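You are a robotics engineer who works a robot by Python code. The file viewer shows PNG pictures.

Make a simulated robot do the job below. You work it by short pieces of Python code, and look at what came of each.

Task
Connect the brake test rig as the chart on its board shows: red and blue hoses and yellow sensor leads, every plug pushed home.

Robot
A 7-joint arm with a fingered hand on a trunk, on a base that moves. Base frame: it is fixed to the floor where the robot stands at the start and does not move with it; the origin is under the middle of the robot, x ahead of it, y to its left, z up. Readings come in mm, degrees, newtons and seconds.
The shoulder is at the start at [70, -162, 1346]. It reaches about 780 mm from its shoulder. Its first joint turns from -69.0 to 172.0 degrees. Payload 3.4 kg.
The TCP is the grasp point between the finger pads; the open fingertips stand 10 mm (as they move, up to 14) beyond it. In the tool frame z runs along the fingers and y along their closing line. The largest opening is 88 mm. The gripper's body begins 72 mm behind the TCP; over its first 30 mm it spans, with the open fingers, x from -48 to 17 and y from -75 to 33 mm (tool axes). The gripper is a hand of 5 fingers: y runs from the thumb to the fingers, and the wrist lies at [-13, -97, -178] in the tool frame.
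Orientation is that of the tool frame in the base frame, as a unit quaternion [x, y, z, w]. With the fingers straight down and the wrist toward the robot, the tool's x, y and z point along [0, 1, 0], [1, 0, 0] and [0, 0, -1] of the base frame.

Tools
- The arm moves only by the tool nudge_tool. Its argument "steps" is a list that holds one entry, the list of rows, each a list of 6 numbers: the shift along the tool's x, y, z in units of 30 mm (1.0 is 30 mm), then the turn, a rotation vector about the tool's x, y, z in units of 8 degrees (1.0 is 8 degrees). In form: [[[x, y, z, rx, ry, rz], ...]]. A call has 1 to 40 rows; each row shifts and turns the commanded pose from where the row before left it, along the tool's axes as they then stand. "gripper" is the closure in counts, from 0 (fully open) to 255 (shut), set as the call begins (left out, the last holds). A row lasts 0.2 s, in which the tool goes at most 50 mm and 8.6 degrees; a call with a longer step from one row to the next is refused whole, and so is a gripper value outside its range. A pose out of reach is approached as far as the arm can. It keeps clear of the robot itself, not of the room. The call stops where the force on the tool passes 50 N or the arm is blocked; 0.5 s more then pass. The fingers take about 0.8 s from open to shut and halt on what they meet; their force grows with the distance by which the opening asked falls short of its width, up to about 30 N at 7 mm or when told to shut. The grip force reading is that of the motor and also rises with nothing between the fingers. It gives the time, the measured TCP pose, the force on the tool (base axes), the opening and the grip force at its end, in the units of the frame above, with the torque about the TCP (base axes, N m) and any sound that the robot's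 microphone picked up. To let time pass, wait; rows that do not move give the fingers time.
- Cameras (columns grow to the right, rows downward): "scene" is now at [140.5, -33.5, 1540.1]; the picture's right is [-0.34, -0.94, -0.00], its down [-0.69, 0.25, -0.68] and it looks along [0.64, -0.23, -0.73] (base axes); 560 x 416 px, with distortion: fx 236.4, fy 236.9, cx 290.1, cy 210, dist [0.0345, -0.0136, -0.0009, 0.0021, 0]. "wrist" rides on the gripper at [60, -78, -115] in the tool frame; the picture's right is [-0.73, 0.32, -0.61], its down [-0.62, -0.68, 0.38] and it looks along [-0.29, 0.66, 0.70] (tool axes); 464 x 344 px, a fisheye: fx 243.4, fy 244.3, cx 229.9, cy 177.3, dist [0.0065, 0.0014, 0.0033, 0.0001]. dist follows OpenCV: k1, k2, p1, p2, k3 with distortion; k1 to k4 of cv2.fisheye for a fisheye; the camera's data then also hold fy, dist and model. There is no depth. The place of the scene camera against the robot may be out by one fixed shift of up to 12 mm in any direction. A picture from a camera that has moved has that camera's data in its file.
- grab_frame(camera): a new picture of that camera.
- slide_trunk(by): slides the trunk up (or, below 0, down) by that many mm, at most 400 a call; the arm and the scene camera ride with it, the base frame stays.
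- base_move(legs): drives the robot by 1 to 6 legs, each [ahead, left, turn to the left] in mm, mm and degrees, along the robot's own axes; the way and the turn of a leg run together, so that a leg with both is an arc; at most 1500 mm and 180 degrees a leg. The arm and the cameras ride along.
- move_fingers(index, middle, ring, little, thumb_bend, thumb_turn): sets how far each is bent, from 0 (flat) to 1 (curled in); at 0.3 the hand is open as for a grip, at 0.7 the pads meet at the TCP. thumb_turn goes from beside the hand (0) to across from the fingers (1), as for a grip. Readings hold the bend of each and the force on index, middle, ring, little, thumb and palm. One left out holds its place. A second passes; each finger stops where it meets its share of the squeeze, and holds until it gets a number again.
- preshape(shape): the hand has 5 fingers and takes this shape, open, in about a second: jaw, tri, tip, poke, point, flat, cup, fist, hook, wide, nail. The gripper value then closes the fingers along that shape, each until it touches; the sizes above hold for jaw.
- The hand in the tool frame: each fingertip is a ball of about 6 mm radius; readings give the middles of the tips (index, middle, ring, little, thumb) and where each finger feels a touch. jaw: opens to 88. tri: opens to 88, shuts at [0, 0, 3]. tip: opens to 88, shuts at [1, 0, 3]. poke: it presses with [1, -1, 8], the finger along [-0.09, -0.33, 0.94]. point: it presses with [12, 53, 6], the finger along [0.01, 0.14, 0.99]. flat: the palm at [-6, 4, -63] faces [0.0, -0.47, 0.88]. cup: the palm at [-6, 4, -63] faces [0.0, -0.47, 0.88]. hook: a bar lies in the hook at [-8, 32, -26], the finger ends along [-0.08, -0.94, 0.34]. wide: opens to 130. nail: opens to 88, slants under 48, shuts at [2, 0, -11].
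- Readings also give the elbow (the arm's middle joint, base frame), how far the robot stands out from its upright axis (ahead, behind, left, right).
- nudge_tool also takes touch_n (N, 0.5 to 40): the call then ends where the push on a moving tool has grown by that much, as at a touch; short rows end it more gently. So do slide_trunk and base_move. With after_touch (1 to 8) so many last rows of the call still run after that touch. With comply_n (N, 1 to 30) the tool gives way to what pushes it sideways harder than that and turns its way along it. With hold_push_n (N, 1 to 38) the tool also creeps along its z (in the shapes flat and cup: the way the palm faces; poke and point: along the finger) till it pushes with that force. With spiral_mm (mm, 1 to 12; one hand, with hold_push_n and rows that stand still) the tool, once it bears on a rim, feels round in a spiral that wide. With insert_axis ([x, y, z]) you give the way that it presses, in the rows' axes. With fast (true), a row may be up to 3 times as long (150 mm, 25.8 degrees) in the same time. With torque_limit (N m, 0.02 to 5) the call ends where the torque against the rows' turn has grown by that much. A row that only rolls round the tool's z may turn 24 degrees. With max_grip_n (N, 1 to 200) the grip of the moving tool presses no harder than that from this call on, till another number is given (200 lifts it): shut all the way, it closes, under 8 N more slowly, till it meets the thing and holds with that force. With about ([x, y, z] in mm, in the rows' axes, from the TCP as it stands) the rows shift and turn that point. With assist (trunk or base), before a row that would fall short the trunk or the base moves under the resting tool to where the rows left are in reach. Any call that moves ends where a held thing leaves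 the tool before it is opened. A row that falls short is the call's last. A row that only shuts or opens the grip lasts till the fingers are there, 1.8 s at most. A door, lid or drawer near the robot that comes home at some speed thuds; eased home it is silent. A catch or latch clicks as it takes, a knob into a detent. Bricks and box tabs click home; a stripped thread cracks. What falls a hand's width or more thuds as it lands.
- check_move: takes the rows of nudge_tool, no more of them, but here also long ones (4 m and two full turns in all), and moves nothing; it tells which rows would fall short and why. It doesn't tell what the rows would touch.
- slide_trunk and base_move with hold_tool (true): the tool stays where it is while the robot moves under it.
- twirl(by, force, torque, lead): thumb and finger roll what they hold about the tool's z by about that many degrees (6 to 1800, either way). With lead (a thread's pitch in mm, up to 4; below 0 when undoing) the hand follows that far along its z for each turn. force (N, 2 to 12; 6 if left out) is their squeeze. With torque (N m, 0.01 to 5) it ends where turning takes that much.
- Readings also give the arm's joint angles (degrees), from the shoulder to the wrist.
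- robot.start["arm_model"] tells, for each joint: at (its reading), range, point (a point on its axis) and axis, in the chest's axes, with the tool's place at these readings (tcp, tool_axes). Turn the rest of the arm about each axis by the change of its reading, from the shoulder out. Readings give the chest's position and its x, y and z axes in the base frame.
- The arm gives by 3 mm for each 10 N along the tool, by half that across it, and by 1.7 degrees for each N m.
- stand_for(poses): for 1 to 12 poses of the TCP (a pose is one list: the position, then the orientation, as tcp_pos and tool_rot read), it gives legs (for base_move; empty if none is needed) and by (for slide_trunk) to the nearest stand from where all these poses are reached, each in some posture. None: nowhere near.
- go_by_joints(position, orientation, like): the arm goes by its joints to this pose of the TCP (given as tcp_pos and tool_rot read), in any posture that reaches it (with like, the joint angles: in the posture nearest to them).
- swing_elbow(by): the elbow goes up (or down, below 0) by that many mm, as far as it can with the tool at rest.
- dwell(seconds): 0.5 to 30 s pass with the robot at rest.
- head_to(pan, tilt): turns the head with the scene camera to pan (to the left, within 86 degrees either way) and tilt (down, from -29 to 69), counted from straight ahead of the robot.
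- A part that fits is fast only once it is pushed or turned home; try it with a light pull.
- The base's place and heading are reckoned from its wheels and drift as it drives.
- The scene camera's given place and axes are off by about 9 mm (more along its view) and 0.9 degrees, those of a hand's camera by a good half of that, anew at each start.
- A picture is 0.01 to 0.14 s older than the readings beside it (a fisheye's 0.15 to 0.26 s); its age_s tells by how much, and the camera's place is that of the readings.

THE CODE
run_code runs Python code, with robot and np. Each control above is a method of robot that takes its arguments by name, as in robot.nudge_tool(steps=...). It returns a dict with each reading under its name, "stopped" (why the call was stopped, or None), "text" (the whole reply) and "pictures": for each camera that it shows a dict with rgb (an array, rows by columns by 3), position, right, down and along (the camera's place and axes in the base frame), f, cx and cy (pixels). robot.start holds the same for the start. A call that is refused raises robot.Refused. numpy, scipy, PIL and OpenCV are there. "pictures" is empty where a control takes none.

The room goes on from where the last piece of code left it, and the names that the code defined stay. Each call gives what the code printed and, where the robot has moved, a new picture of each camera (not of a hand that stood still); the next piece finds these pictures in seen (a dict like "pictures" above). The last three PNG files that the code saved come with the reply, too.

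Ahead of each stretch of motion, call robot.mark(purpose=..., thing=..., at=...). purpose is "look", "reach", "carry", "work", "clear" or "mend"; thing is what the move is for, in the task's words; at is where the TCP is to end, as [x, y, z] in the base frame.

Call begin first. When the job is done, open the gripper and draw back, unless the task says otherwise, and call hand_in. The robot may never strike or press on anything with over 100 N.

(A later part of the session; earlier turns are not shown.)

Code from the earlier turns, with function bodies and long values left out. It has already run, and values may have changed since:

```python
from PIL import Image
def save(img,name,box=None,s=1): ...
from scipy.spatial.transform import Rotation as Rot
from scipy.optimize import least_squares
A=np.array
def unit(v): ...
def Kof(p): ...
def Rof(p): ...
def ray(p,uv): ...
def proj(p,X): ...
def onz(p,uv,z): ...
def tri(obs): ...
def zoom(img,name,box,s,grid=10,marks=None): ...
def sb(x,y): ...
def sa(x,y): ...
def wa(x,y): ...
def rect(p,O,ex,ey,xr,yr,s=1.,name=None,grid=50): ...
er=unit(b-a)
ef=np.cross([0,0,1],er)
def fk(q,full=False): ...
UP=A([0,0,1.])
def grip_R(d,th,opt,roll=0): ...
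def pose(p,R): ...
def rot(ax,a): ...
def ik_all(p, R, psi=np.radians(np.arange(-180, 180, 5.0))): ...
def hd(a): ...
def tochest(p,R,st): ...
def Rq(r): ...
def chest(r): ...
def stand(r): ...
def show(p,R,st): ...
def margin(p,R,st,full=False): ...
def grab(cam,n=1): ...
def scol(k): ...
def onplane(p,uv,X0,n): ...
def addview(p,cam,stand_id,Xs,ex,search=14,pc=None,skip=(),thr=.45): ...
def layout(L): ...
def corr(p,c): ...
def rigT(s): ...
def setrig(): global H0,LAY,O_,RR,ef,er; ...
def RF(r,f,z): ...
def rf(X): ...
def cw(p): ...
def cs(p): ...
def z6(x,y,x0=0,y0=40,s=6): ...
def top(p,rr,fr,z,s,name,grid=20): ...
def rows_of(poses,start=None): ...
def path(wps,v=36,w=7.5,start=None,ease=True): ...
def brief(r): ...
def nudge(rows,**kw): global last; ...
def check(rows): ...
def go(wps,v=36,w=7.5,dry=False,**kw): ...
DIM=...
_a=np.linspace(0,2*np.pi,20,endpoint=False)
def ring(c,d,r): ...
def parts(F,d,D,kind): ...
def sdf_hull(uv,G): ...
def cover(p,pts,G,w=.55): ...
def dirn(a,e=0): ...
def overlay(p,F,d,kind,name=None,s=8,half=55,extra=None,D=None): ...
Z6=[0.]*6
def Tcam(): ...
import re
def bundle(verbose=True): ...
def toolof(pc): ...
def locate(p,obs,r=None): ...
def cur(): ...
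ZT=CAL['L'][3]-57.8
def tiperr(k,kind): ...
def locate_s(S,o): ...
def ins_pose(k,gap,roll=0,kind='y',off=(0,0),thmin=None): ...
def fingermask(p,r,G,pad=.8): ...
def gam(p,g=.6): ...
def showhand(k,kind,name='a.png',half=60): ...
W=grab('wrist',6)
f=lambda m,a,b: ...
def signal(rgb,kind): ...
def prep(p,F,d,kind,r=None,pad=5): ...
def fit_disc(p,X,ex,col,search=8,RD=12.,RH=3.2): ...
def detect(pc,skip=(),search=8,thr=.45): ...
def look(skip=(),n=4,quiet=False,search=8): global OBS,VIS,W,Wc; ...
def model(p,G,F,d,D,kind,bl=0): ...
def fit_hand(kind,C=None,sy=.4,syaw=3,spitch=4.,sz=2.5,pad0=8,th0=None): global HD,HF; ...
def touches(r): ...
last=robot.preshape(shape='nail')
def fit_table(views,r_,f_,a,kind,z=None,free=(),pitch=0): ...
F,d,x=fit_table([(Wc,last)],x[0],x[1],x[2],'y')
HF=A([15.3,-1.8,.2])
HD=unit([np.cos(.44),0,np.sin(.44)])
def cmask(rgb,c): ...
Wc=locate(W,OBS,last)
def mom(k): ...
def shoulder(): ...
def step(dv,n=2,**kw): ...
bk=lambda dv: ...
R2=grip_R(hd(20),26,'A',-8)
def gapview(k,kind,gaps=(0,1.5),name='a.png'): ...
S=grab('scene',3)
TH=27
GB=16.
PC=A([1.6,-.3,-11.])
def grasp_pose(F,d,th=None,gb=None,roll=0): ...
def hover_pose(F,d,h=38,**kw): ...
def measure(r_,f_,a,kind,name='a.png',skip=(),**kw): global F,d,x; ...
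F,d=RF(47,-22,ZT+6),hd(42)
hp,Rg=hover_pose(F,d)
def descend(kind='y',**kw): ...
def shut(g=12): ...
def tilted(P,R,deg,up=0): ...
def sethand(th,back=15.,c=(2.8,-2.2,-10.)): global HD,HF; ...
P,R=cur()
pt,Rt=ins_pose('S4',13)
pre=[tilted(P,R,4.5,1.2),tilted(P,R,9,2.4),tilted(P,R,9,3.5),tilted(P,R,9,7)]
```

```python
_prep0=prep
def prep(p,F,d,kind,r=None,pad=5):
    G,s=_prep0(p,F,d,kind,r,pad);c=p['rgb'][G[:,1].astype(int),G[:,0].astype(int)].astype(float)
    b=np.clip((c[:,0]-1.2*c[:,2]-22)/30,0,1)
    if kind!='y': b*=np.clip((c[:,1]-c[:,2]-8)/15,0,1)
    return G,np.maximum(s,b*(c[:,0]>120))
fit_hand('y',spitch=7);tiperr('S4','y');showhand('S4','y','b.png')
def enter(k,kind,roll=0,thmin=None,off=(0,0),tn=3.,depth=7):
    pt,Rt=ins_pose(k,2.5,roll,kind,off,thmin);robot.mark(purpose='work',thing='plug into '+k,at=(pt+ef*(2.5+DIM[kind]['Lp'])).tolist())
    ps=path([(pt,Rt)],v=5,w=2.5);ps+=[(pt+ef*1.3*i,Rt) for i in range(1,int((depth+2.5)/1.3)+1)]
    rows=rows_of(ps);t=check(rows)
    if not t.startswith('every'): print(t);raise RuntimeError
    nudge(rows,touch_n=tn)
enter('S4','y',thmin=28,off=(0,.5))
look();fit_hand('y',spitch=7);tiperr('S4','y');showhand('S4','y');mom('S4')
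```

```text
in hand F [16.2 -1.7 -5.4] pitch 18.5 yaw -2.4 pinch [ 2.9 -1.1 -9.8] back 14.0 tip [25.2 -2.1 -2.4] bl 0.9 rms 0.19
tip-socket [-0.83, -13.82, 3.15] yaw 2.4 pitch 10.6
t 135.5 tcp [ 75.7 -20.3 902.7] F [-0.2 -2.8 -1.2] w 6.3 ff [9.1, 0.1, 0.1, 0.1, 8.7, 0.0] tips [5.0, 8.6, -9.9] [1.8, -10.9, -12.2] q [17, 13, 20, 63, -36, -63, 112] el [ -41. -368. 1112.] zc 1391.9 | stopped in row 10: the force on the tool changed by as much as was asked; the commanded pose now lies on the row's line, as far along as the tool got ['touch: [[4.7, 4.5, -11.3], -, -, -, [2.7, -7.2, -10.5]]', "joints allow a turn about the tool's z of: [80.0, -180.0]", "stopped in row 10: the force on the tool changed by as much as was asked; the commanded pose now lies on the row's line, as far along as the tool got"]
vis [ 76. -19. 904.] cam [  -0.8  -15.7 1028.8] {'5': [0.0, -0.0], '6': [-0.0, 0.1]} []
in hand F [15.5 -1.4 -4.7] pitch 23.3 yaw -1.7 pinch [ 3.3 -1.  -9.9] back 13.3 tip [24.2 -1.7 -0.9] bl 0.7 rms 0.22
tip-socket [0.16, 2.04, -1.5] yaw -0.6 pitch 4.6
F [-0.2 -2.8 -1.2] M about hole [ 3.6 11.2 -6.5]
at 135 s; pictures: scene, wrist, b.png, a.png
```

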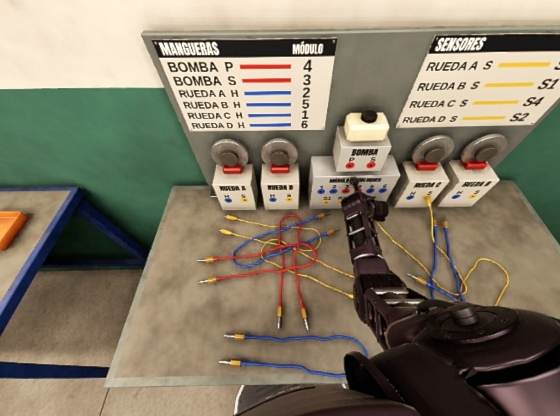

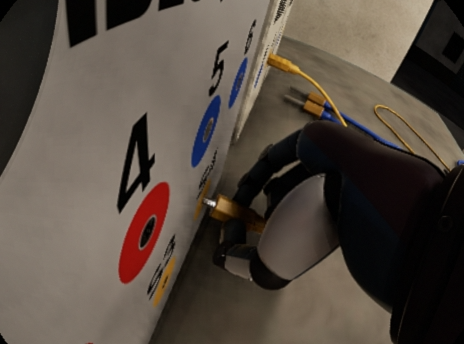

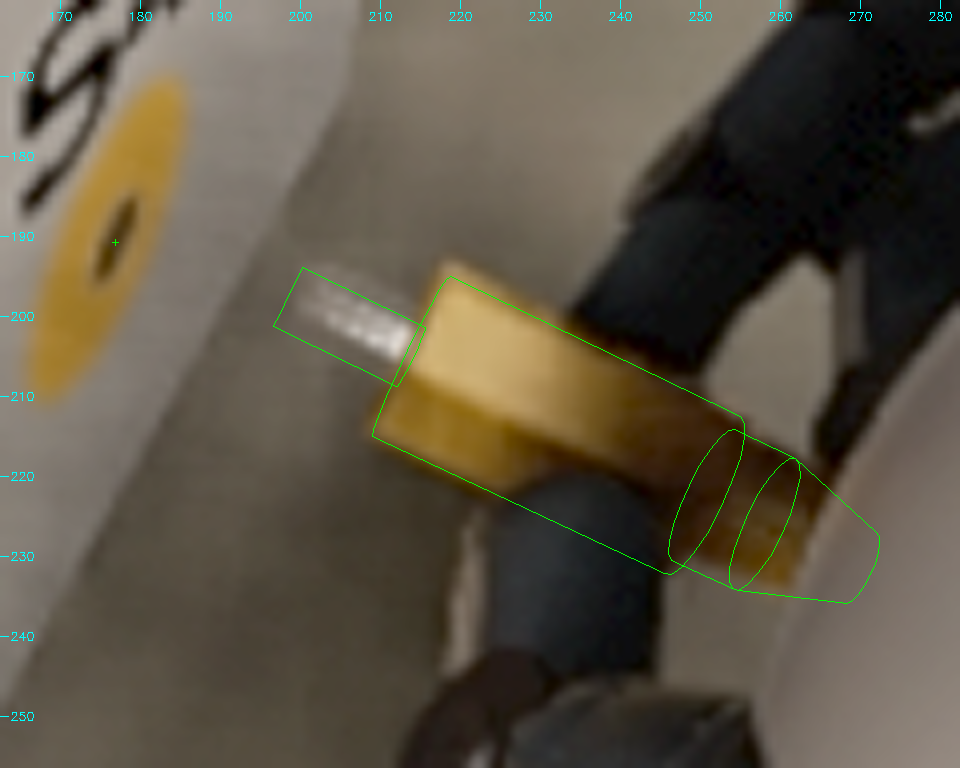

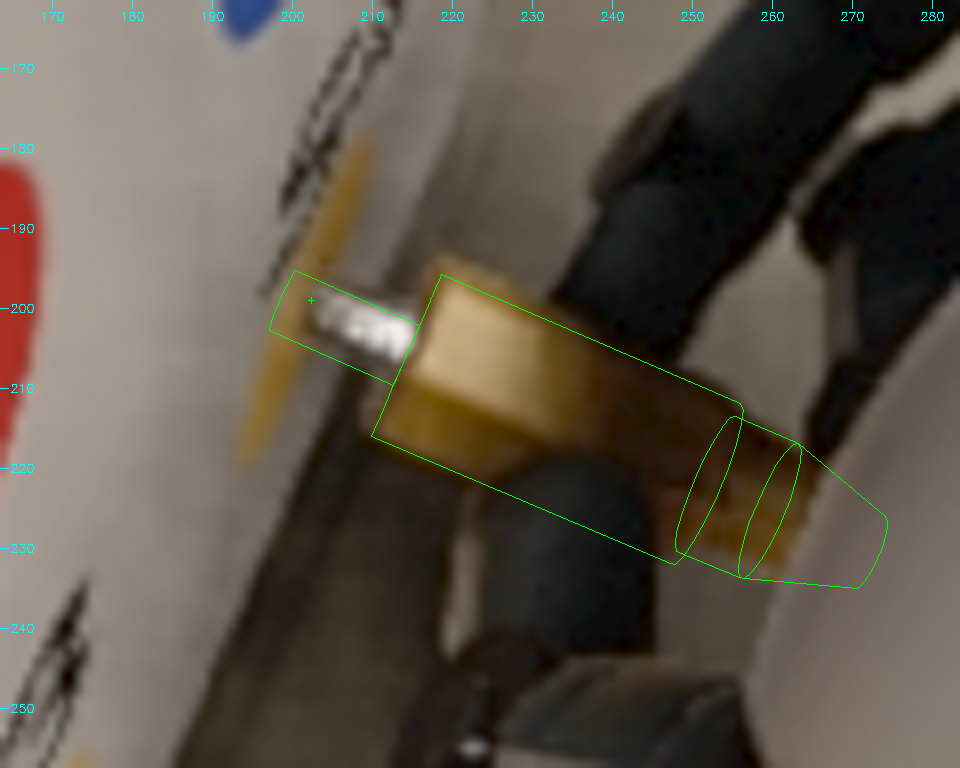

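```python
def pinchpt():
    C=A([2.8,-1.5,-10.]);return HF+HD*((C-HF)@HD)
def align(k,th=None,fwd=1.,n=3):
    P,R=cur();c=pinchpt();e=rf(P+R@c)-LAY[k];th0=np.degrees(np.arcsin((R.T@ef)[2]));dt=(th-th0) if th else 0;ps=[]
    for t in np.arange(1,n+1)/n:
        R2=R@Rot.from_rotvec([0,np.radians(dt*t),0]).as_matrix();ps.append((P+R@c+(-er*e[0]-UP*e[2]+ef*fwd)*t-R2@c,R2))
    print('pinch off axis',e,'tilt',round(dt,1));nudge(rows_of(ps))
def bk(dv): return np.r_[Rq(last).T@dv/30,0,0,0].tolist()
def heard(): 
    m=re.search(r'heard: (.*)',last['text']);return m.group(1) if m else None
TOT=np.zeros(3)
def push(k,n=8,fmax=21,g=35,first=True,stp=3.):
    global TOT,SNAP
    if first: TOT=np.zeros(3);SNAP=False
    Fv,M=mom(k)
    for i in range(n):
        ym=-Rq(last)[:,1];dv=ef*stp+ym*(.5 if -Fv[1]<13 else .3)*stp/3+er*np.clip(M[2]/80,-1.2,1.2)-UP*np.clip(M[0]/80,-1.,1.)
        kw=dict(gripper=255,max_grip_n=g) if(i==0 and first) else {}
        step(dv,n=2 if not kw else 3,**kw);TOT+=dv;Fv,M=mom(k);was=SNAP
        if heard(): SNAP=True
        if last['stopped'] or -Fv[1]>fmax or (was and -Fv[1]>16.5) or np.hypot(M[0],M[2])>260: break
    print('snap',SNAP,'commanded',TOT@RR)
align('S4',32.5);look();showhand('S4','y','b.png')
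push('S4');look(quiet=True);showhand('S4','y');print(rf(Wc['position']))
```

```text
pinch off axis [ -0.1 -21.1  -3.4] tilt 4.6
t 136.5 tcp [ 77.  -19.8 908.5] F [ 2.6 -2.4 -2. ] w 5.7 ff [12.0, 0.0, 0.0, 0.0, 11.1, 0.0] tips [6.1, 8.0, -10.7] [1.2, -11.2, -12.0] q [15, 12, 20, 65, -38, -60, 116] el [ -38. -378. 1108.] zc 1391.9 | None ['touch: [[5.7, 3.9, -9.2], -, -, -, [2.8, -6.8, -10.0]]', "joints allow a turn about the tool's z of: [120.0, -360.0]"]
vis [ 78.  -18.4 907.2] cam [   1.   -23.9 1031.8] {'CH': [0.0, -0.5], '5': [0.1, -0.0], '6': [-0.0, 0.2], 'S3': [-0.1, 0.0]} []
F [ 2.6 -2.4 -2. ] M about hole [ 2.3 29.1 20.2]
t 137.3 tcp [ 76.5 -15.9 906.6] F [ 1.7 -3.2 -1.2] w 4.1 ff [28.2, 0.1, 0.1, 0.0, 27.0, 0.0] tips [3.2, 7.0, -11.2] [-0.5, -10.2, -11.8] q [15, 13, 20, 64, -38, -60, 117] el [ -40. -378. 1111.] zc 1392.3 | None ['mean force: [-4.35, -0.47, -1.86]', 'touch: [[3.1, 5.6, -10.6], -, -, -, [0.1, -7.1, -11.2]]', "joints allow a turn about the tool's z of: [110.0, -200.0]"]
F [ 1.9 -3.5 -1.5] M about hole [31.6 -0.   4.4]
t 138.0 tcp [ 77.5 -15.9 907.2] F [ 3.  -7.6 -0.5] w 4.0 ff [28.7, 0.0, 0.1, 0.0, 27.1, 0.0] tips [3.2, 7.0, -11.2] [-0.5, -10.2, -11.8] q [16, 13, 20, 63, -39, -60, 117] el [ -40. -370. 1111.] zc 1391.6 | None ['mean force: [-8.09, -0.32, -1.67]', 'touch: [[3.8, 4.6, -10.9], -, -, -, [-0.6, -6.8, -11.8]]', "joints allow a turn about the tool's z of: [100.0, -190.0]"]
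F [ 3.1 -7.5 -1.1] M about hole [ 24.  -28.7   1.5]
t 138.7 tcp [ 77.7 -15.6 907.2] F [  3.5 -11.2  -2.3] w 3.8 ff [28.7, 0.0, 0.1, 0.0, 27.7, 0.1] tips [3.2, 7.0, -11.2] [-1.8, -8.3, -13.2] q [16, 13, 20, 63, -39, -60, 117] el [ -41. -369. 1111.] zc 1390.9 | None ['mean force: [-11.48, 1.49, -1.61]', 'touch: [[1.4, 5.7, -10.9], -, -, -, [-1.1, -6.6, -12.3]]', "joints allow a turn about the tool's z of: [100.0, -180.0]"]
F [  3.1 -11.2  -2. ] M about hole [74.9 25.4 -0.7]
t 139.4 tcp [ 78.6 -13.9 905.5] F [  4.4 -14.6  -0.3] w 4.0 ff [29.2, 0.0, 0.0, 0.1, 28.5, 0.0] tips [2.9, 8.3, -10.8] [-1.8, -8.3, -13.2] q [17, 13, 20, 62, -39, -59, 118] el [ -41. -365. 1113.] zc 1391.7 | None ['mean force: [-14.23, 2.12, -0.01]', 'touch: [[2.1, 4.6, -11.1], -, -, -, [-1.4, -6.1, -11.6]]', "joints allow a turn about the tool's z of: [90.0, -180.0]"]
F [  3.8 -14.3  -0.2] M about hole [ -8.2  29.6 -58.5]
t 140.1 tcp [ 77.  -11.1 906. ] F [  5.4 -17.7  -0.4] w 4.3 ff [30.7, 0.0, 0.0, 0.1, 29.6, 0.0] tips [3.3, 8.1, -10.3] [-3.9, -8.4, -14.2] q [17, 13, 19, 61, -39, -59, 118] el [ -41. -364. 1115.] zc 1391.1 | None ['mean force: [-18.04, 2.32, -0.65]', 'touch: [[2.0, 5.9, -11.5], -, -, -, [-3.2, -4.6, -12.4]]', "joints allow a turn about the tool's z of: [90.0, -180.0]"]
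F [  4.9 -17.6  -0.5] M about hole [ -2.8  43.1 -29.9]
t 140.8 tcp [ 77.6 -10.  905.8] F [  5.  -20.2  -1.8] w 4.1 ff [30.4, 0.7, 0.1, 0.0, 30.1, 0.1] tips [3.3, 8.1, -10.3] [-5.0, -7.4, -13.1] q [18, 13, 19, 60, -39, -59, 118] el [ -41. -360. 1116.] zc 1391.4 | None ['mean force: [-20.66, 2.14, -1.16]', 'touch: [[2.1, 6.6, -11.2], [-9.8, 4.2, -24.3], -, -, [-3.3, -5.5, -14.3]]', "joints allow a turn about the tool's z of: [80.0, -170.0]"]
F [  5.3 -20.1  -1.5] M about hole [-30.   49.9   0.7]
t 141.5 tcp [ 76.5  -8.3 906.4] F [  6.4 -21.8  -2.2] w 4.1 ff [30.0, 2.2, 0.1, 0.0, 29.6, 0.0] tips [3.3, 8.1, -10.3] [-6.3, -6.5, -15.3] q [18, 13, 19, 59, -40, -59, 118] el [ -38. -358. 1116.] zc 1392.4 | None ['mean force: [-23.93, 1.93, -2.33]', 'touch: [[2.7, 6.3, -11.0], [-10.3, 4.6, -24.3], -, -, [-4.3, -4.8, -13.7]]', "joints allow a turn about the tool's z of: [80.0, -170.0]"]
F [  6.7 -22.4  -2.3] M about hole [  1.2  42.3 -58. ]
snap False commanded [-3.7 21.1 -1.2]
[  -0.8  -14.3 1031.6]
at 142 s; pictures: scene, wrist, b.png, a.png
```

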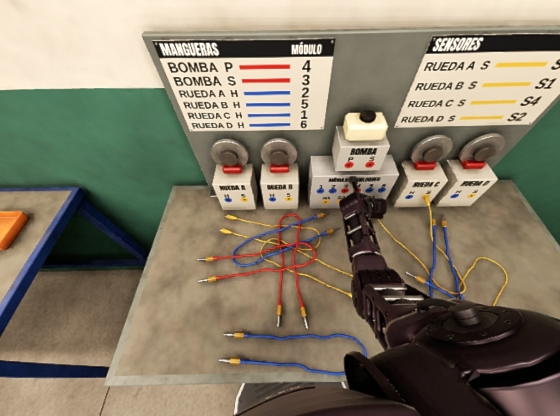

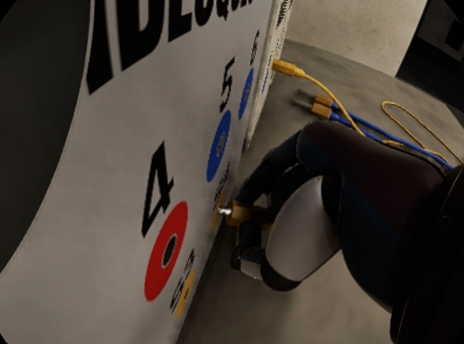

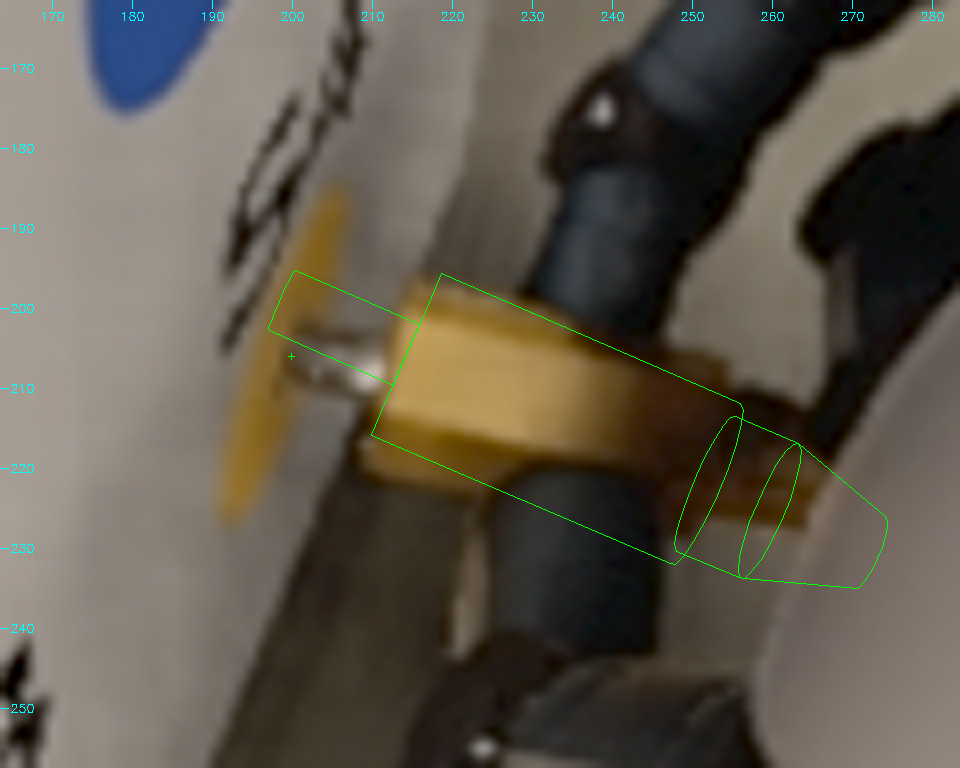

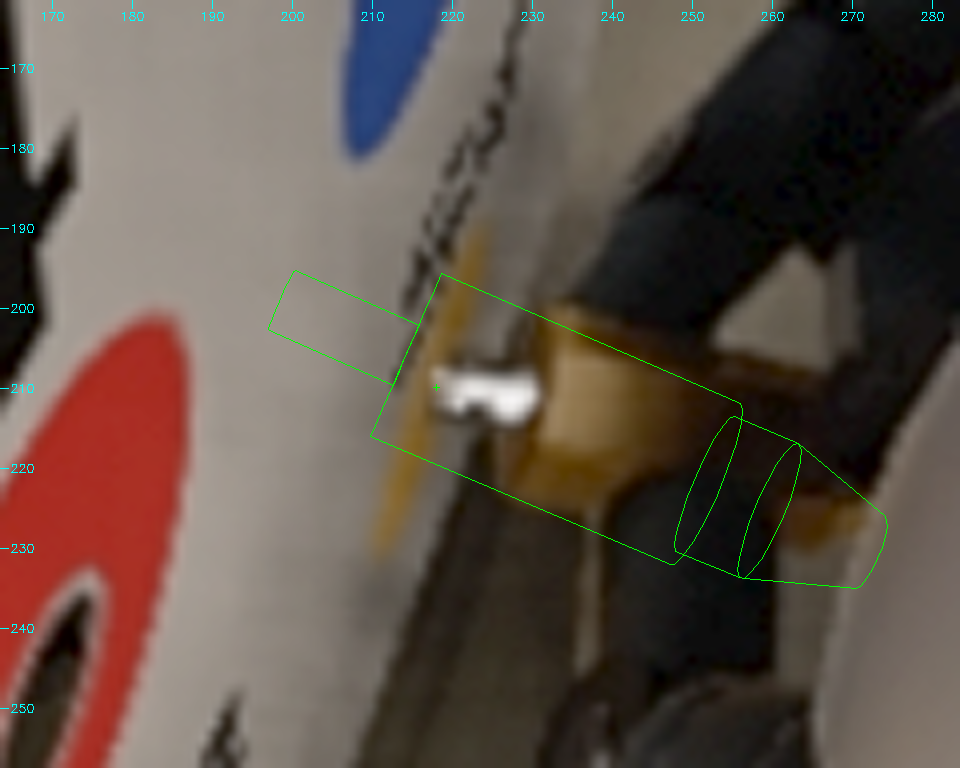

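```python
def fit_seat(k,kind,s0=7.,yaw0=0.,show='a.png'):
    P,R=cur();Xs=RF(*LAY[k]);D=DIM[kind];cz=rf(P+R@A([2.8,-1,-10.3]))-LAY[k];p0=np.degrees(np.arctan2(-cz[2],-cz[1]));y0=np.degrees(np.arctan2(cz[0],-cz[1]))
    x=A([s0,yaw0,p0,.5,0.]);nrm=unit(np.cross(Xs-Wc['position'],ef))
    un=lambda x:(Xs+nrm*x[4]-dirn(x[1],x[2])*x[0],dirn(x[1],x[2]))
    for pad in(10,4):
        G,s=prep(Wc,*un(x),kind,last,pad)
        disc=sdf_hull(proj(Wc,[Xs+er*12*np.cos(t)+UP*12*np.sin(t) for t in _a]),G)>1.5;G,s=G[disc],s[disc]
        o=least_squares(lambda x:np.r_[(model(Wc,G,*un(x),D,kind,x[3])-s)/.5,(x[2]-p0)/1.5,(x[1]-y0)/8,(x[3]-.5)/.5,x[4]/.4],x,loss='soft_l1',f_scale=1.5,max_nfev=30);x=o.x
    Fs,ds=un(x);print('seat: out %.1f yaw %.1f pitch %.1f (kin yaw %.1f) lat %.1f grip back %.1f rms %.2f'%(x[0],x[1],x[2],y0,x[4],(Fs-P-R@A([2.3,0,-10.5]))@ds,np.std(o.fun)*.5))
    if show: overlay(gam(Wc),Fs,ds,kind,show,half=48,s=7,extra=[proj(Wc,Xs),proj(Wc,Xs-ef*30)])
    return x
robot.mark(purpose='mend',thing='yellow sensor lead plug in S4',at=cur()[0].tolist())
nudge([bk(-ef*5),bk(-ef*5),bk(-ef*4),Z6,Z6]);mom('S4');look();xs=fit_seat('S4','y',7,8)
```

```text
t 142.6 tcp [ 77.1 -12.9 907.5] F [ 5.3 -2.6 -2.1] w 2.2 ff [31.1, 0.1, 0.1, 0.0, 28.4, 0.0] tips [2.7, 8.6, -9.6] [-4.4, -7.4, -14.4] q [16, 12, 20, 63, -39, -60, 117] el [ -43. -369. 1112.] zc 1391.4 | None ['mean force: [-5.45, -4.65, -1.86]', 'touch: [[2.0, 6.3, -9.8], -, -, -, [-3.0, -4.5, -11.4]]', "joints allow a turn about the tool's z of: [100.0, -190.0]"]
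F [ 5.8 -3.  -2. ] M about hole [-24.9  22.8  49.4]
vis [ 75.9 -10.9 908.2] cam [  -1.6  -17.8 1032.4] {'5': [0.1, -0.0], '6': [-0.1, 0.0]} []
seat: out 7.6 yaw 4.9 pitch 1.7 (kin yaw -1.4) lat 0.0 grip back 7.0 rms 0.20
at 143 s; pictures: scene, wrist, a.png
```

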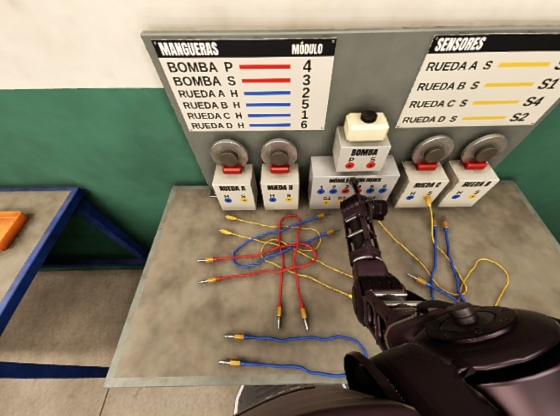

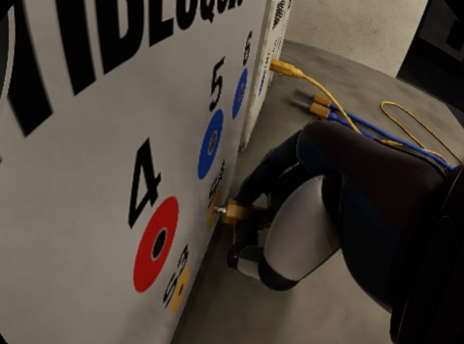

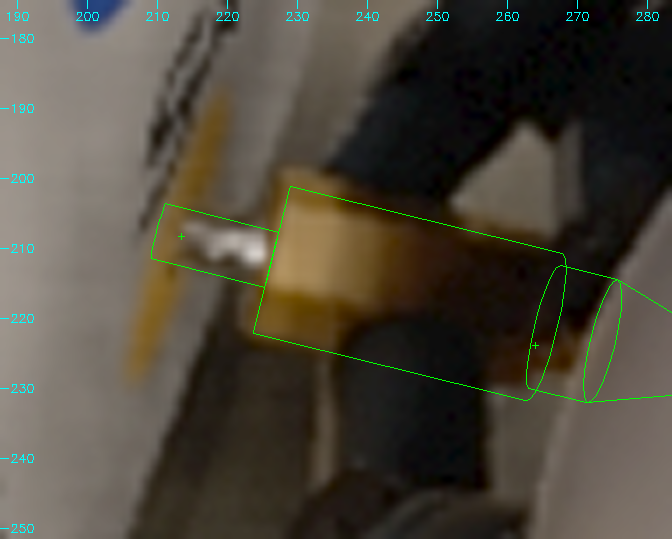

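```python
nudge([bk(er*.8+ef*.3),bk(er*.7-UP*.7+ef*.3),Z6,Z6,Z6],gripper=255,max_grip_n=10);mom('S4');look();xs=fit_seat('S4','y',7.6,2)
```

```text
t 143.8 tcp [ 74.4 -13.1 907.1] F [ 2.3 -6.5 -1.2] w 3.9 ff [14.5, 0.1, 0.0, 0.1, 12.8, 0.0] tips [1.9, 7.8, -9.3] [-2.4, -9.6, -12.6] q [16, 13, 20, 63, -39, -59, 117] el [ -40. -372. 1112.] zc 1390.7 | None ['mean force: [-6.67, -0.2, -0.83]', 'touch: [[1.6, 5.0, -9.1], -, -, -, [-1.7, -5.9, -11.9]]', "joints allow a turn about the tool's z of: [100.0, -190.0]"]
F [ 2.4 -6.3 -1. ] M about hole [ 15.2 -10.    5.8]
vis [ 74.9 -11.7 907.9] cam [  -2.5  -18.9 1032.2] {'5': [0.0, -0.0], '6': [-0.0, 0.1]} []
seat: out 7.1 yaw 1.6 pitch 4.8 (kin yaw -4.8) lat -0.3 grip back 8.2 rms 0.20
at 144 s; pictures: scene, wrist, a.png
```

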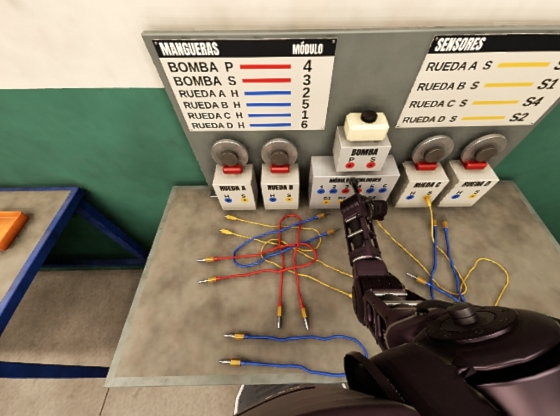

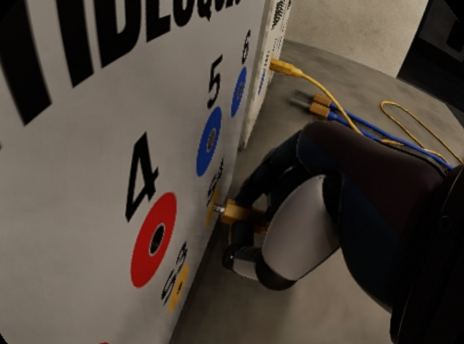

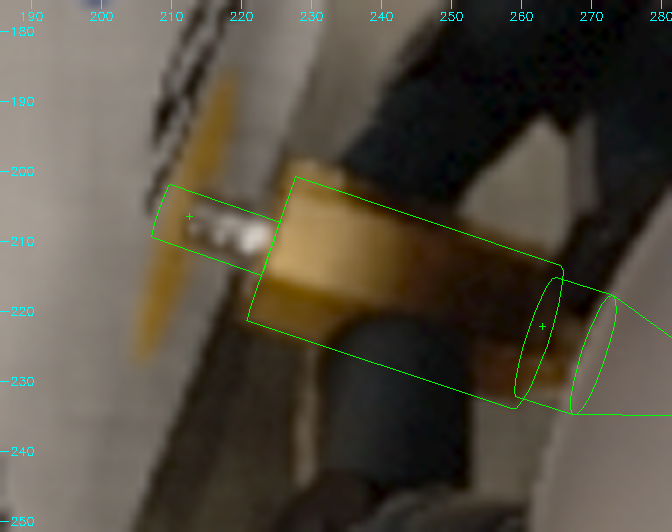

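```python
ims=[]
def snapimg(xs,k,kind):
    Xs=RF(*LAY[k]);dd=dirn(xs[1],xs[2]);nrm=unit(np.cross(Xs-Wc['position'],ef))
    return overlay(gam(Wc),Xs+nrm*xs[4]-dd*xs[0],dd,kind,None,half=40,s=6,extra=[proj(Wc,Xs),proj(Wc,Xs-ef*30)])
def tile(ims,name,n=3):
    h=min(i.shape[0] for i in ims);w=min(i.shape[1] for i in ims);ims=[i[:h,:w] for i in ims]
    n=min(n,len(ims))
    while len(ims)%n: ims.append(ims[0]*0)
    Image.fromarray(np.vstack([np.hstack(ims[i:i+n]) for i in range(0,len(ims),n)])).save(name)
for i,dv in enumerate([ef*1.5-er*1.5+UP*.8,ef*2-er*.8,ef*2-er*.7]):
    step(dv,**(dict(gripper=255,max_grip_n=16) if i==1 else {}));Fv,M=mom('S4');look(n=3,quiet=True);xs=fit_seat('S4','y',xs[0],0,None);ims.append(snapimg(xs,'S4','y'))
    if xs[0]<5.3 or heard(): break
tile(ims,'a.png')
```

```text
t 144.5 tcp [ 74.5 -13.2 907. ] F [ 3.1 -6.6 -2. ] w 3.7 ff [13.4, 0.0, 0.1, 0.0, 11.2, 0.0] tips [3.4, 7.9, -9.5] [-2.4, -9.6, -12.6] q [16, 12, 20, 63, -39, -59, 117] el [ -40. -372. 1112.] zc 1390.7 | None ['mean force: [-8.3, 0.37, -1.38]', 'touch: [[3.1, 5.5, -8.5], -, -, -, [-2.0, -6.4, -11.6]]', "joints allow a turn about the tool's z of: [100.0, -190.0]"]
F [ 2.9 -7.2 -1.7] M about hole [ 30.6 -30.6  32.6]
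seat: out 6.9 yaw 1.6 pitch 4.8 (kin yaw -5.2) lat -0.5 grip back 8.4 rms 0.20
t 145.2 tcp [ 74.1 -12.3 907. ] F [ 4.  -9.1 -1.6] w 3.8 ff [18.4, 0.1, 0.0, 0.0, 15.1, 0.1] tips [3.4, 7.9, -9.5] [-2.1, -9.4, -13.5] q [17, 12, 20, 62, -39, -59, 117] el [ -44. -368. 1113.] zc 1391.0 | None ['mean force: [-10.27, -0.47, -1.18]', 'touch: [[2.9, 6.4, -9.4], -, -, -, [-2.1, -6.0, -13.1]]', "joints allow a turn about the tool's z of: [90.0, -180.0]"]
F [ 4.1 -9.2 -1.4] M about hole [-14.2   2.9  28.9]
seat: out 7.6 yaw -5.3 pitch -1.2 (kin yaw -9.2) lat -0.4 grip back 6.9 rms 0.17
t 145.9 tcp [ 74.2 -11.7 906.7] F [  5.1 -10.6  -2. ] w 3.8 ff [19.0, 0.0, 0.0, 0.0, 15.5, 0.0] tips [3.4, 7.9, -9.5] [-2.1, -9.4, -13.5] q [17, 13, 20, 62, -39, -59, 118] el [ -43. -368. 1114.] zc 1391.2 | None ['mean force: [-12.25, -0.02, -1.47]', 'touch: [[2.7, 6.2, -9.7], -, -, -, [-2.6, -6.1, -12.6]]', "joints allow a turn about the tool's z of: [90.0, -180.0]"]
F [  4.8 -11.   -1.7] M about hole [-27.3   6.6  25.5]
seat: out 7.2 yaw -3.7 pitch 1.5 (kin yaw -8.9) lat -0.3 grip back 6.4 rms 0.20
at 146 s; pictures: scene, wrist, a.png
```

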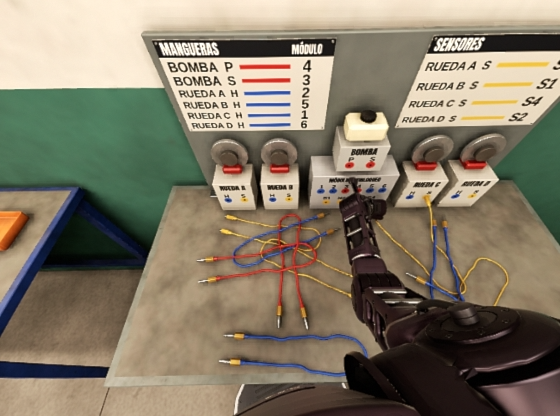

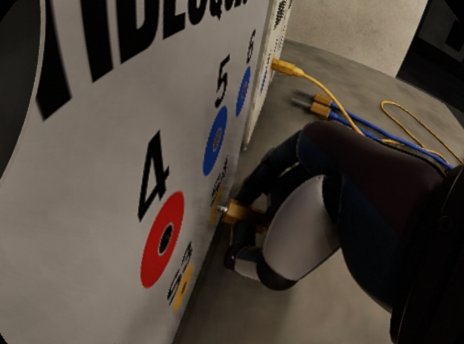

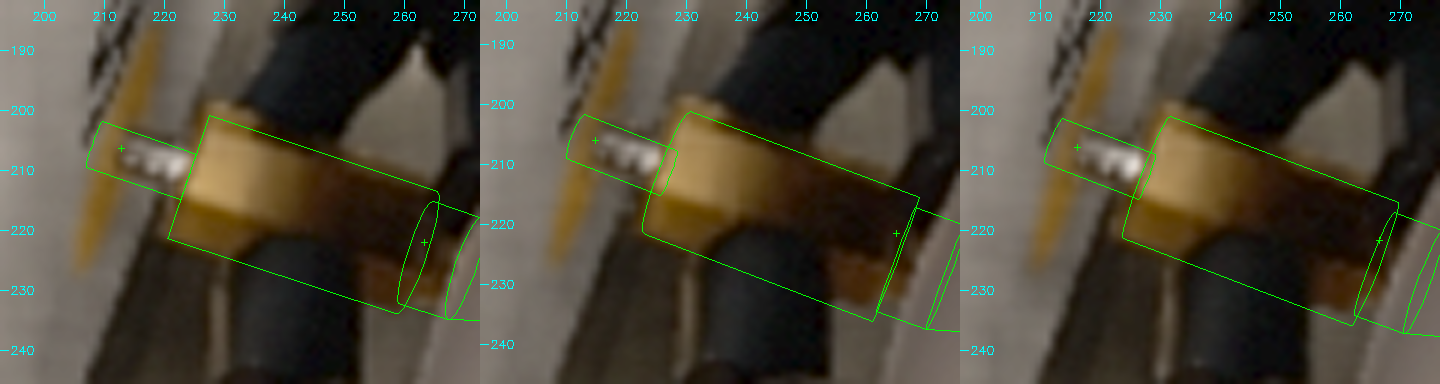

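```python
def rotstep(dv,yaw=0,n=2,parts_=1,**kw):
    P,R=A(last['tcp_pos']),Rq(last);c=A([2,-1,-10.5]);ps=[]
    for t in np.arange(1,parts_+1)/parts_:
        R2=rot(UP,np.radians(yaw*t))[0]@R;ps.append((P+R@c+dv*t-R2@c,R2))
    return nudge(rows_of(ps,(P,R))+[Z6]*n,**kw)
ims=[]
rotstep(-ef*7+er*2.5-UP*.8,0,3,3,gripper=255,max_grip_n=5);Fv,M=mom('S4');look(n=3);xs=fit_seat('S4','y',7,3,None);ims.append(snapimg(xs,'S4','y'));ims.append(zoom(gam(W,.5)['rgb'],None,(195,180,275,244),6))
tile(ims,'a.png')
```

```text
t 147.5 tcp [ 72.6 -12.2 907. ] F [ 4.  -2.5  0.9] w 3.9 ff [9.6, 0.1, 0.1, 0.0, 7.0, 0.1] tips [1.6, 8.4, -7.7] [-2.6, -10.0, -13.1] q [16, 12, 20, 63, -39, -59, 117] el [ -45. -372. 1108.] zc 1390.6 | None ['mean force: [-4.2, -1.53, 1.01]', 'touch: [[2.2, 5.9, -8.4], -, -, -, [-1.7, -6.4, -11.8]]', "joints allow a turn about the tool's z of: [100.0, -190.0]"]
F [ 3.5 -2.9  1. ] M about hole [-1.8 24.4  9.7]
vis [ 72.9 -11.8 908.1] cam [  -4.7  -19.  1032.3] {'6': [0.0, 0.0]} []
seat: out 7.6 yaw -6.5 pitch 0.0 (kin yaw -12.5) lat -0.7 grip back 8.0 rms 0.19
at 148 s; pictures: scene, wrist, a.png
```

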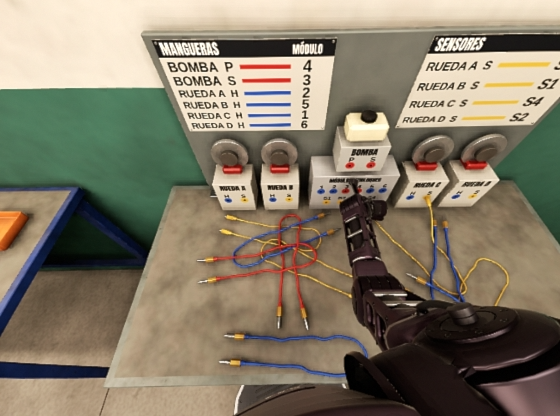

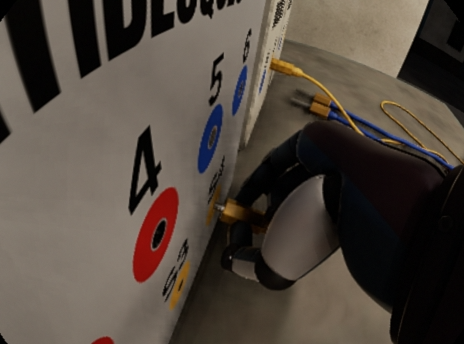

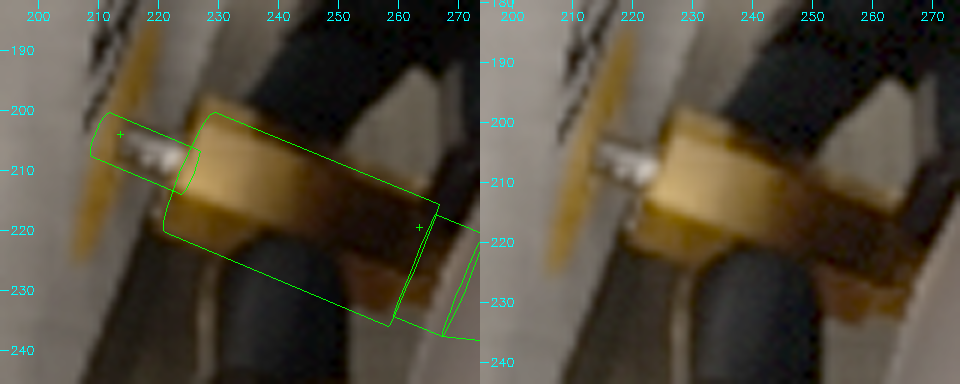

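```python
ims=[]
for i in range(3):
    dv=er*np.clip(Fv[0]*.6,-2.2,2.2)+UP*np.clip(Fv[2]*.4,-1,1)+ef*np.clip((4.5+Fv[1])*.6,-1,1.5)
    rotstep(dv,-1.5 if i<2 else 0,3,1);Fv,M=mom('S4');look(n=3);xs=fit_seat('S4','y',7,0,None);ims.append(snapimg(xs,'S4','y'))
    if xs[0]<5.5: break
tile(ims,'a.png')
```

```text
t 148.4 tcp [ 76.5 -12.8 907.4] F [-0.  -4.5  1.2] w 3.7 ff [7.2, 0.0, 0.0, 0.1, 7.9, 0.1] tips [3.9, 8.0, -9.0] [-2.6, -10.0, -13.1] q [17, 12, 20, 62, -40, -60, 118] el [ -43. -369. 1113.] zc 1391.3 | None ['mean force: [-3.9, 1.91, 0.68]', 'touch: [[2.6, 4.3, -8.4], -, -, -, [-2.0, -6.8, -11.1]]', "joints allow a turn about the tool's z of: [100.0, -190.0]"]
F [-0.2 -4.4  0.9] M about hole [ -1.7  22.6 -28.9]
vis [ 75.  -11.5 907.7] cam [  -2.4  -17.5 1032.1] {'5': [-0.0, -0.1], '6': [0.0, 0.1]} []
seat: out 6.7 yaw -1.0 pitch 6.0 (kin yaw -4.8) lat -0.1 grip back 8.5 rms 0.20
t 149.3 tcp [ 76.6 -12.8 907.3] F [-0.3 -3.5  0.8] w 3.7 ff [7.1, 0.1, 0.1, 0.0, 7.6, 0.0] tips [3.9, 8.0, -9.0] [-2.6, -10.0, -13.1] q [18, 12, 20, 61, -41, -61, 119] el [ -45. -365. 1112.] zc 1391.3 | None ['mean force: [-3.61, 1.9, 0.91]', 'touch: [[3.1, 5.2, -9.2], -, -, -, [-1.8, -6.9, -11.7]]', "joints allow a turn about the tool's z of: [100.0, -90.0]"]
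F [-0.4 -3.8  0.9] M about hole [-14.7  -4.8 -30.9]
vis [ 74.9 -11.5 907.6] cam [  -2.6  -14.4 1032. ] {'5': [0.0, -0.1], '6': [-0.0, 0.1]} []
seat: out 7.0 yaw -5.6 pitch 2.6 (kin yaw -5.4) lat 0.2 grip back 8.2 rms 0.21
t 150.2 tcp [ 76.6 -12.8 907.6] F [ 0.4 -4.1 -0.6] w 3.8 ff [7.4, 0.0, 0.0, 0.0, 7.3, 0.0] tips [3.9, 8.0, -9.0] [-2.6, -10.0, -13.1] q [18, 12, 20, 62, -40, -61, 119] el [ -45. -365. 1112.] zc 1391.3 | None ['mean force: [-4.27, 1.21, -0.36]', 'touch: [[2.5, 5.0, -8.9], -, -, -, [-2.0, -7.4, -10.7]]', "joints allow a turn about the tool's z of: [100.0, -90.0]"]
F [ 0.4 -4.3 -0.5] M about hole [-16.3  25.9 -10.9]
vis [ 75.3 -11.4 907.7] cam [  -2.1  -14.1 1032.2] {'5': [0.0, -0.0], '6': [-0.0, 0.0]} []
seat: out 6.9 yaw -5.4 pitch 2.8 (kin yaw -4.0) lat 0.3 grip back 8.2 rms 0.21
at 150 s; pictures: scene, wrist, a.png
```

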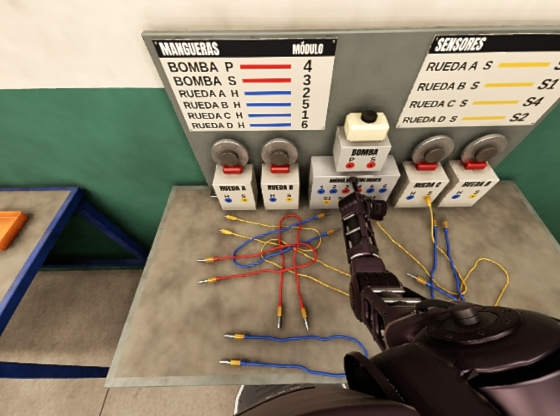

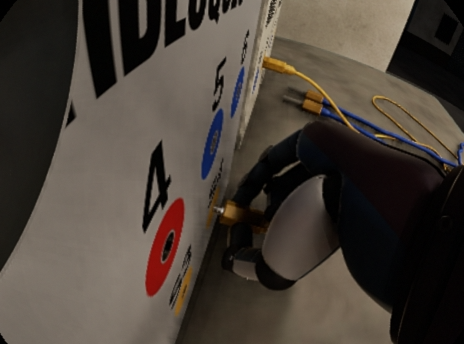

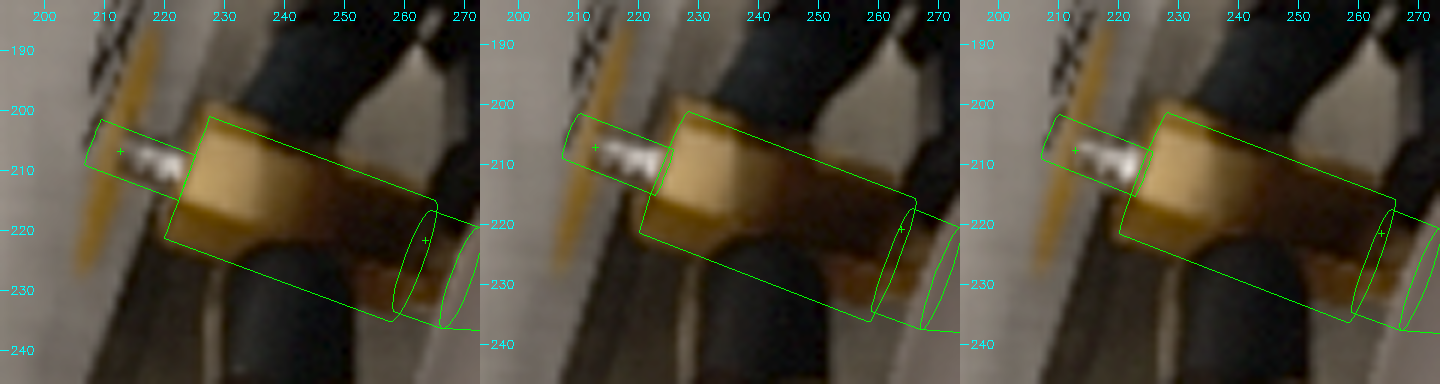

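```python
robot.mark(purpose='mend',thing='yellow sensor lead plug in S4',at=RF(75,-30,908).tolist())
nudge([bk(-ef*1.5),Z6,Z6],gripper=192)
look(n=3);xs=fit_seat('S4','y',7,0,'a.png')
```

```text
t 151.3 tcp [ 75.9 -12.5 907.8] F [-0.7 -1.1  1.3] w 23.6 ff [0.0, 2.1, 0.0, 0.0, 0.1, 0.0] tips [2.3, 18.2, -9.6] [1.5, -18.6, -11.6] q [18, 12, 20, 62, -41, -61, 119] el [ -48. -364. 1114.] zc 1392.2 | None ['mean force: [-0.78, 0.21, 0.59]', 'touch: [-, [-8.9, 2.3, -21.9], -, -, -]', "joints allow a turn about the tool's z of: [110.0, -90.0]"]
vis [ 74.4 -10.9 908.1] cam [  -3.3  -13.6 1032.5] {'5': [0.1, -0.1], '6': [-0.1, 0.1]} []
seat: out 6.5 yaw 0.3 pitch 3.3 (kin yaw -7.8) lat -0.5 grip back 8.0 rms 0.19
at 151 s; pictures: scene, wrist, a.png
```

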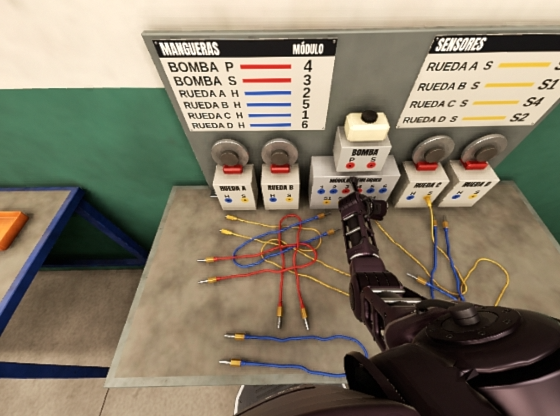

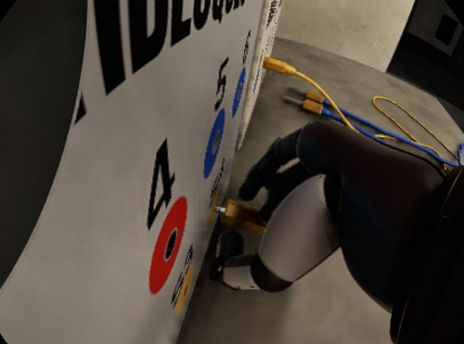

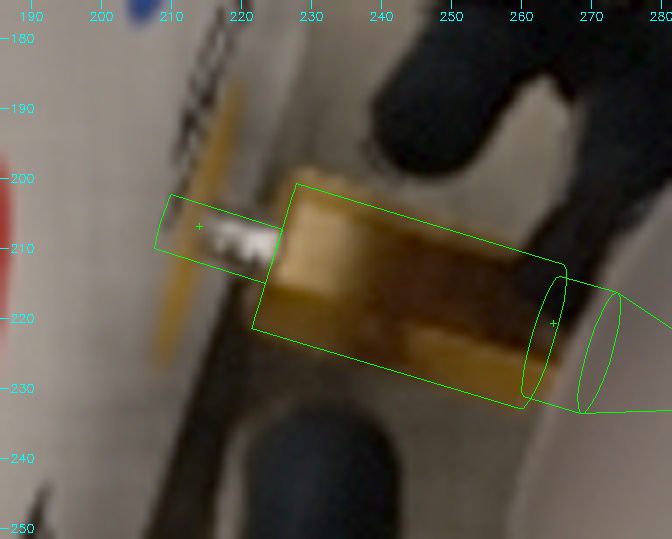

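```python
P,R=cur();Xs=RF(*LAY['S4']);Rg=grip_R(ef,34,'A');G0=Xs-ef*(6.5+27.5)-UP*1.2;gp=G0-Rg@A([2,-1.,-10.8])
nudge(rows_of(path([(P+UP*4-ef*3,R),(gp+UP*3.5+ef*2,Rg),(gp,Rg)],v=6,w=2)))
look(n=3);xs=fit_seat('S4','y',6.5,0,'b.png');P,R=cur();Gp=Xs-dirn(xs[1],xs[2])*(xs[0]+27.5);print(R.T@(Gp-P))
```

```text
t 153.2 tcp [ 76.5 -31.9 905. ] F [-0.3 -0.1  0.1] w 22.5 ff [0.0, 0.0, 0.1, 0.0, 0.1, 0.0] tips [2.3, 18.2, -9.6] [1.5, -18.6, -11.6] q [10, 11, 21, 71, -37, -58, 115] el [ -36. -400. 1099.] zc 1392.2 | None ["joints allow a turn about the tool's z of: [170.0, -80.0]"]
vis [ 76.4 -30.5 906.6] cam [   0.1  -43.6 1031.2] {'CH': [0.1, -0.2], 'DH': [-0.0, 0.1], '6': [0.0, 0.1], 'S3': [-0.0, 0.0]} []
seat: out 8.0 yaw -1.3 pitch 1.3 (kin yaw 0.6) lat -0.2 grip back 26.5 rms 0.13
[  1.6  -2.2 -11.3]
at 153 s; pictures: scene, wrist, b.png
```

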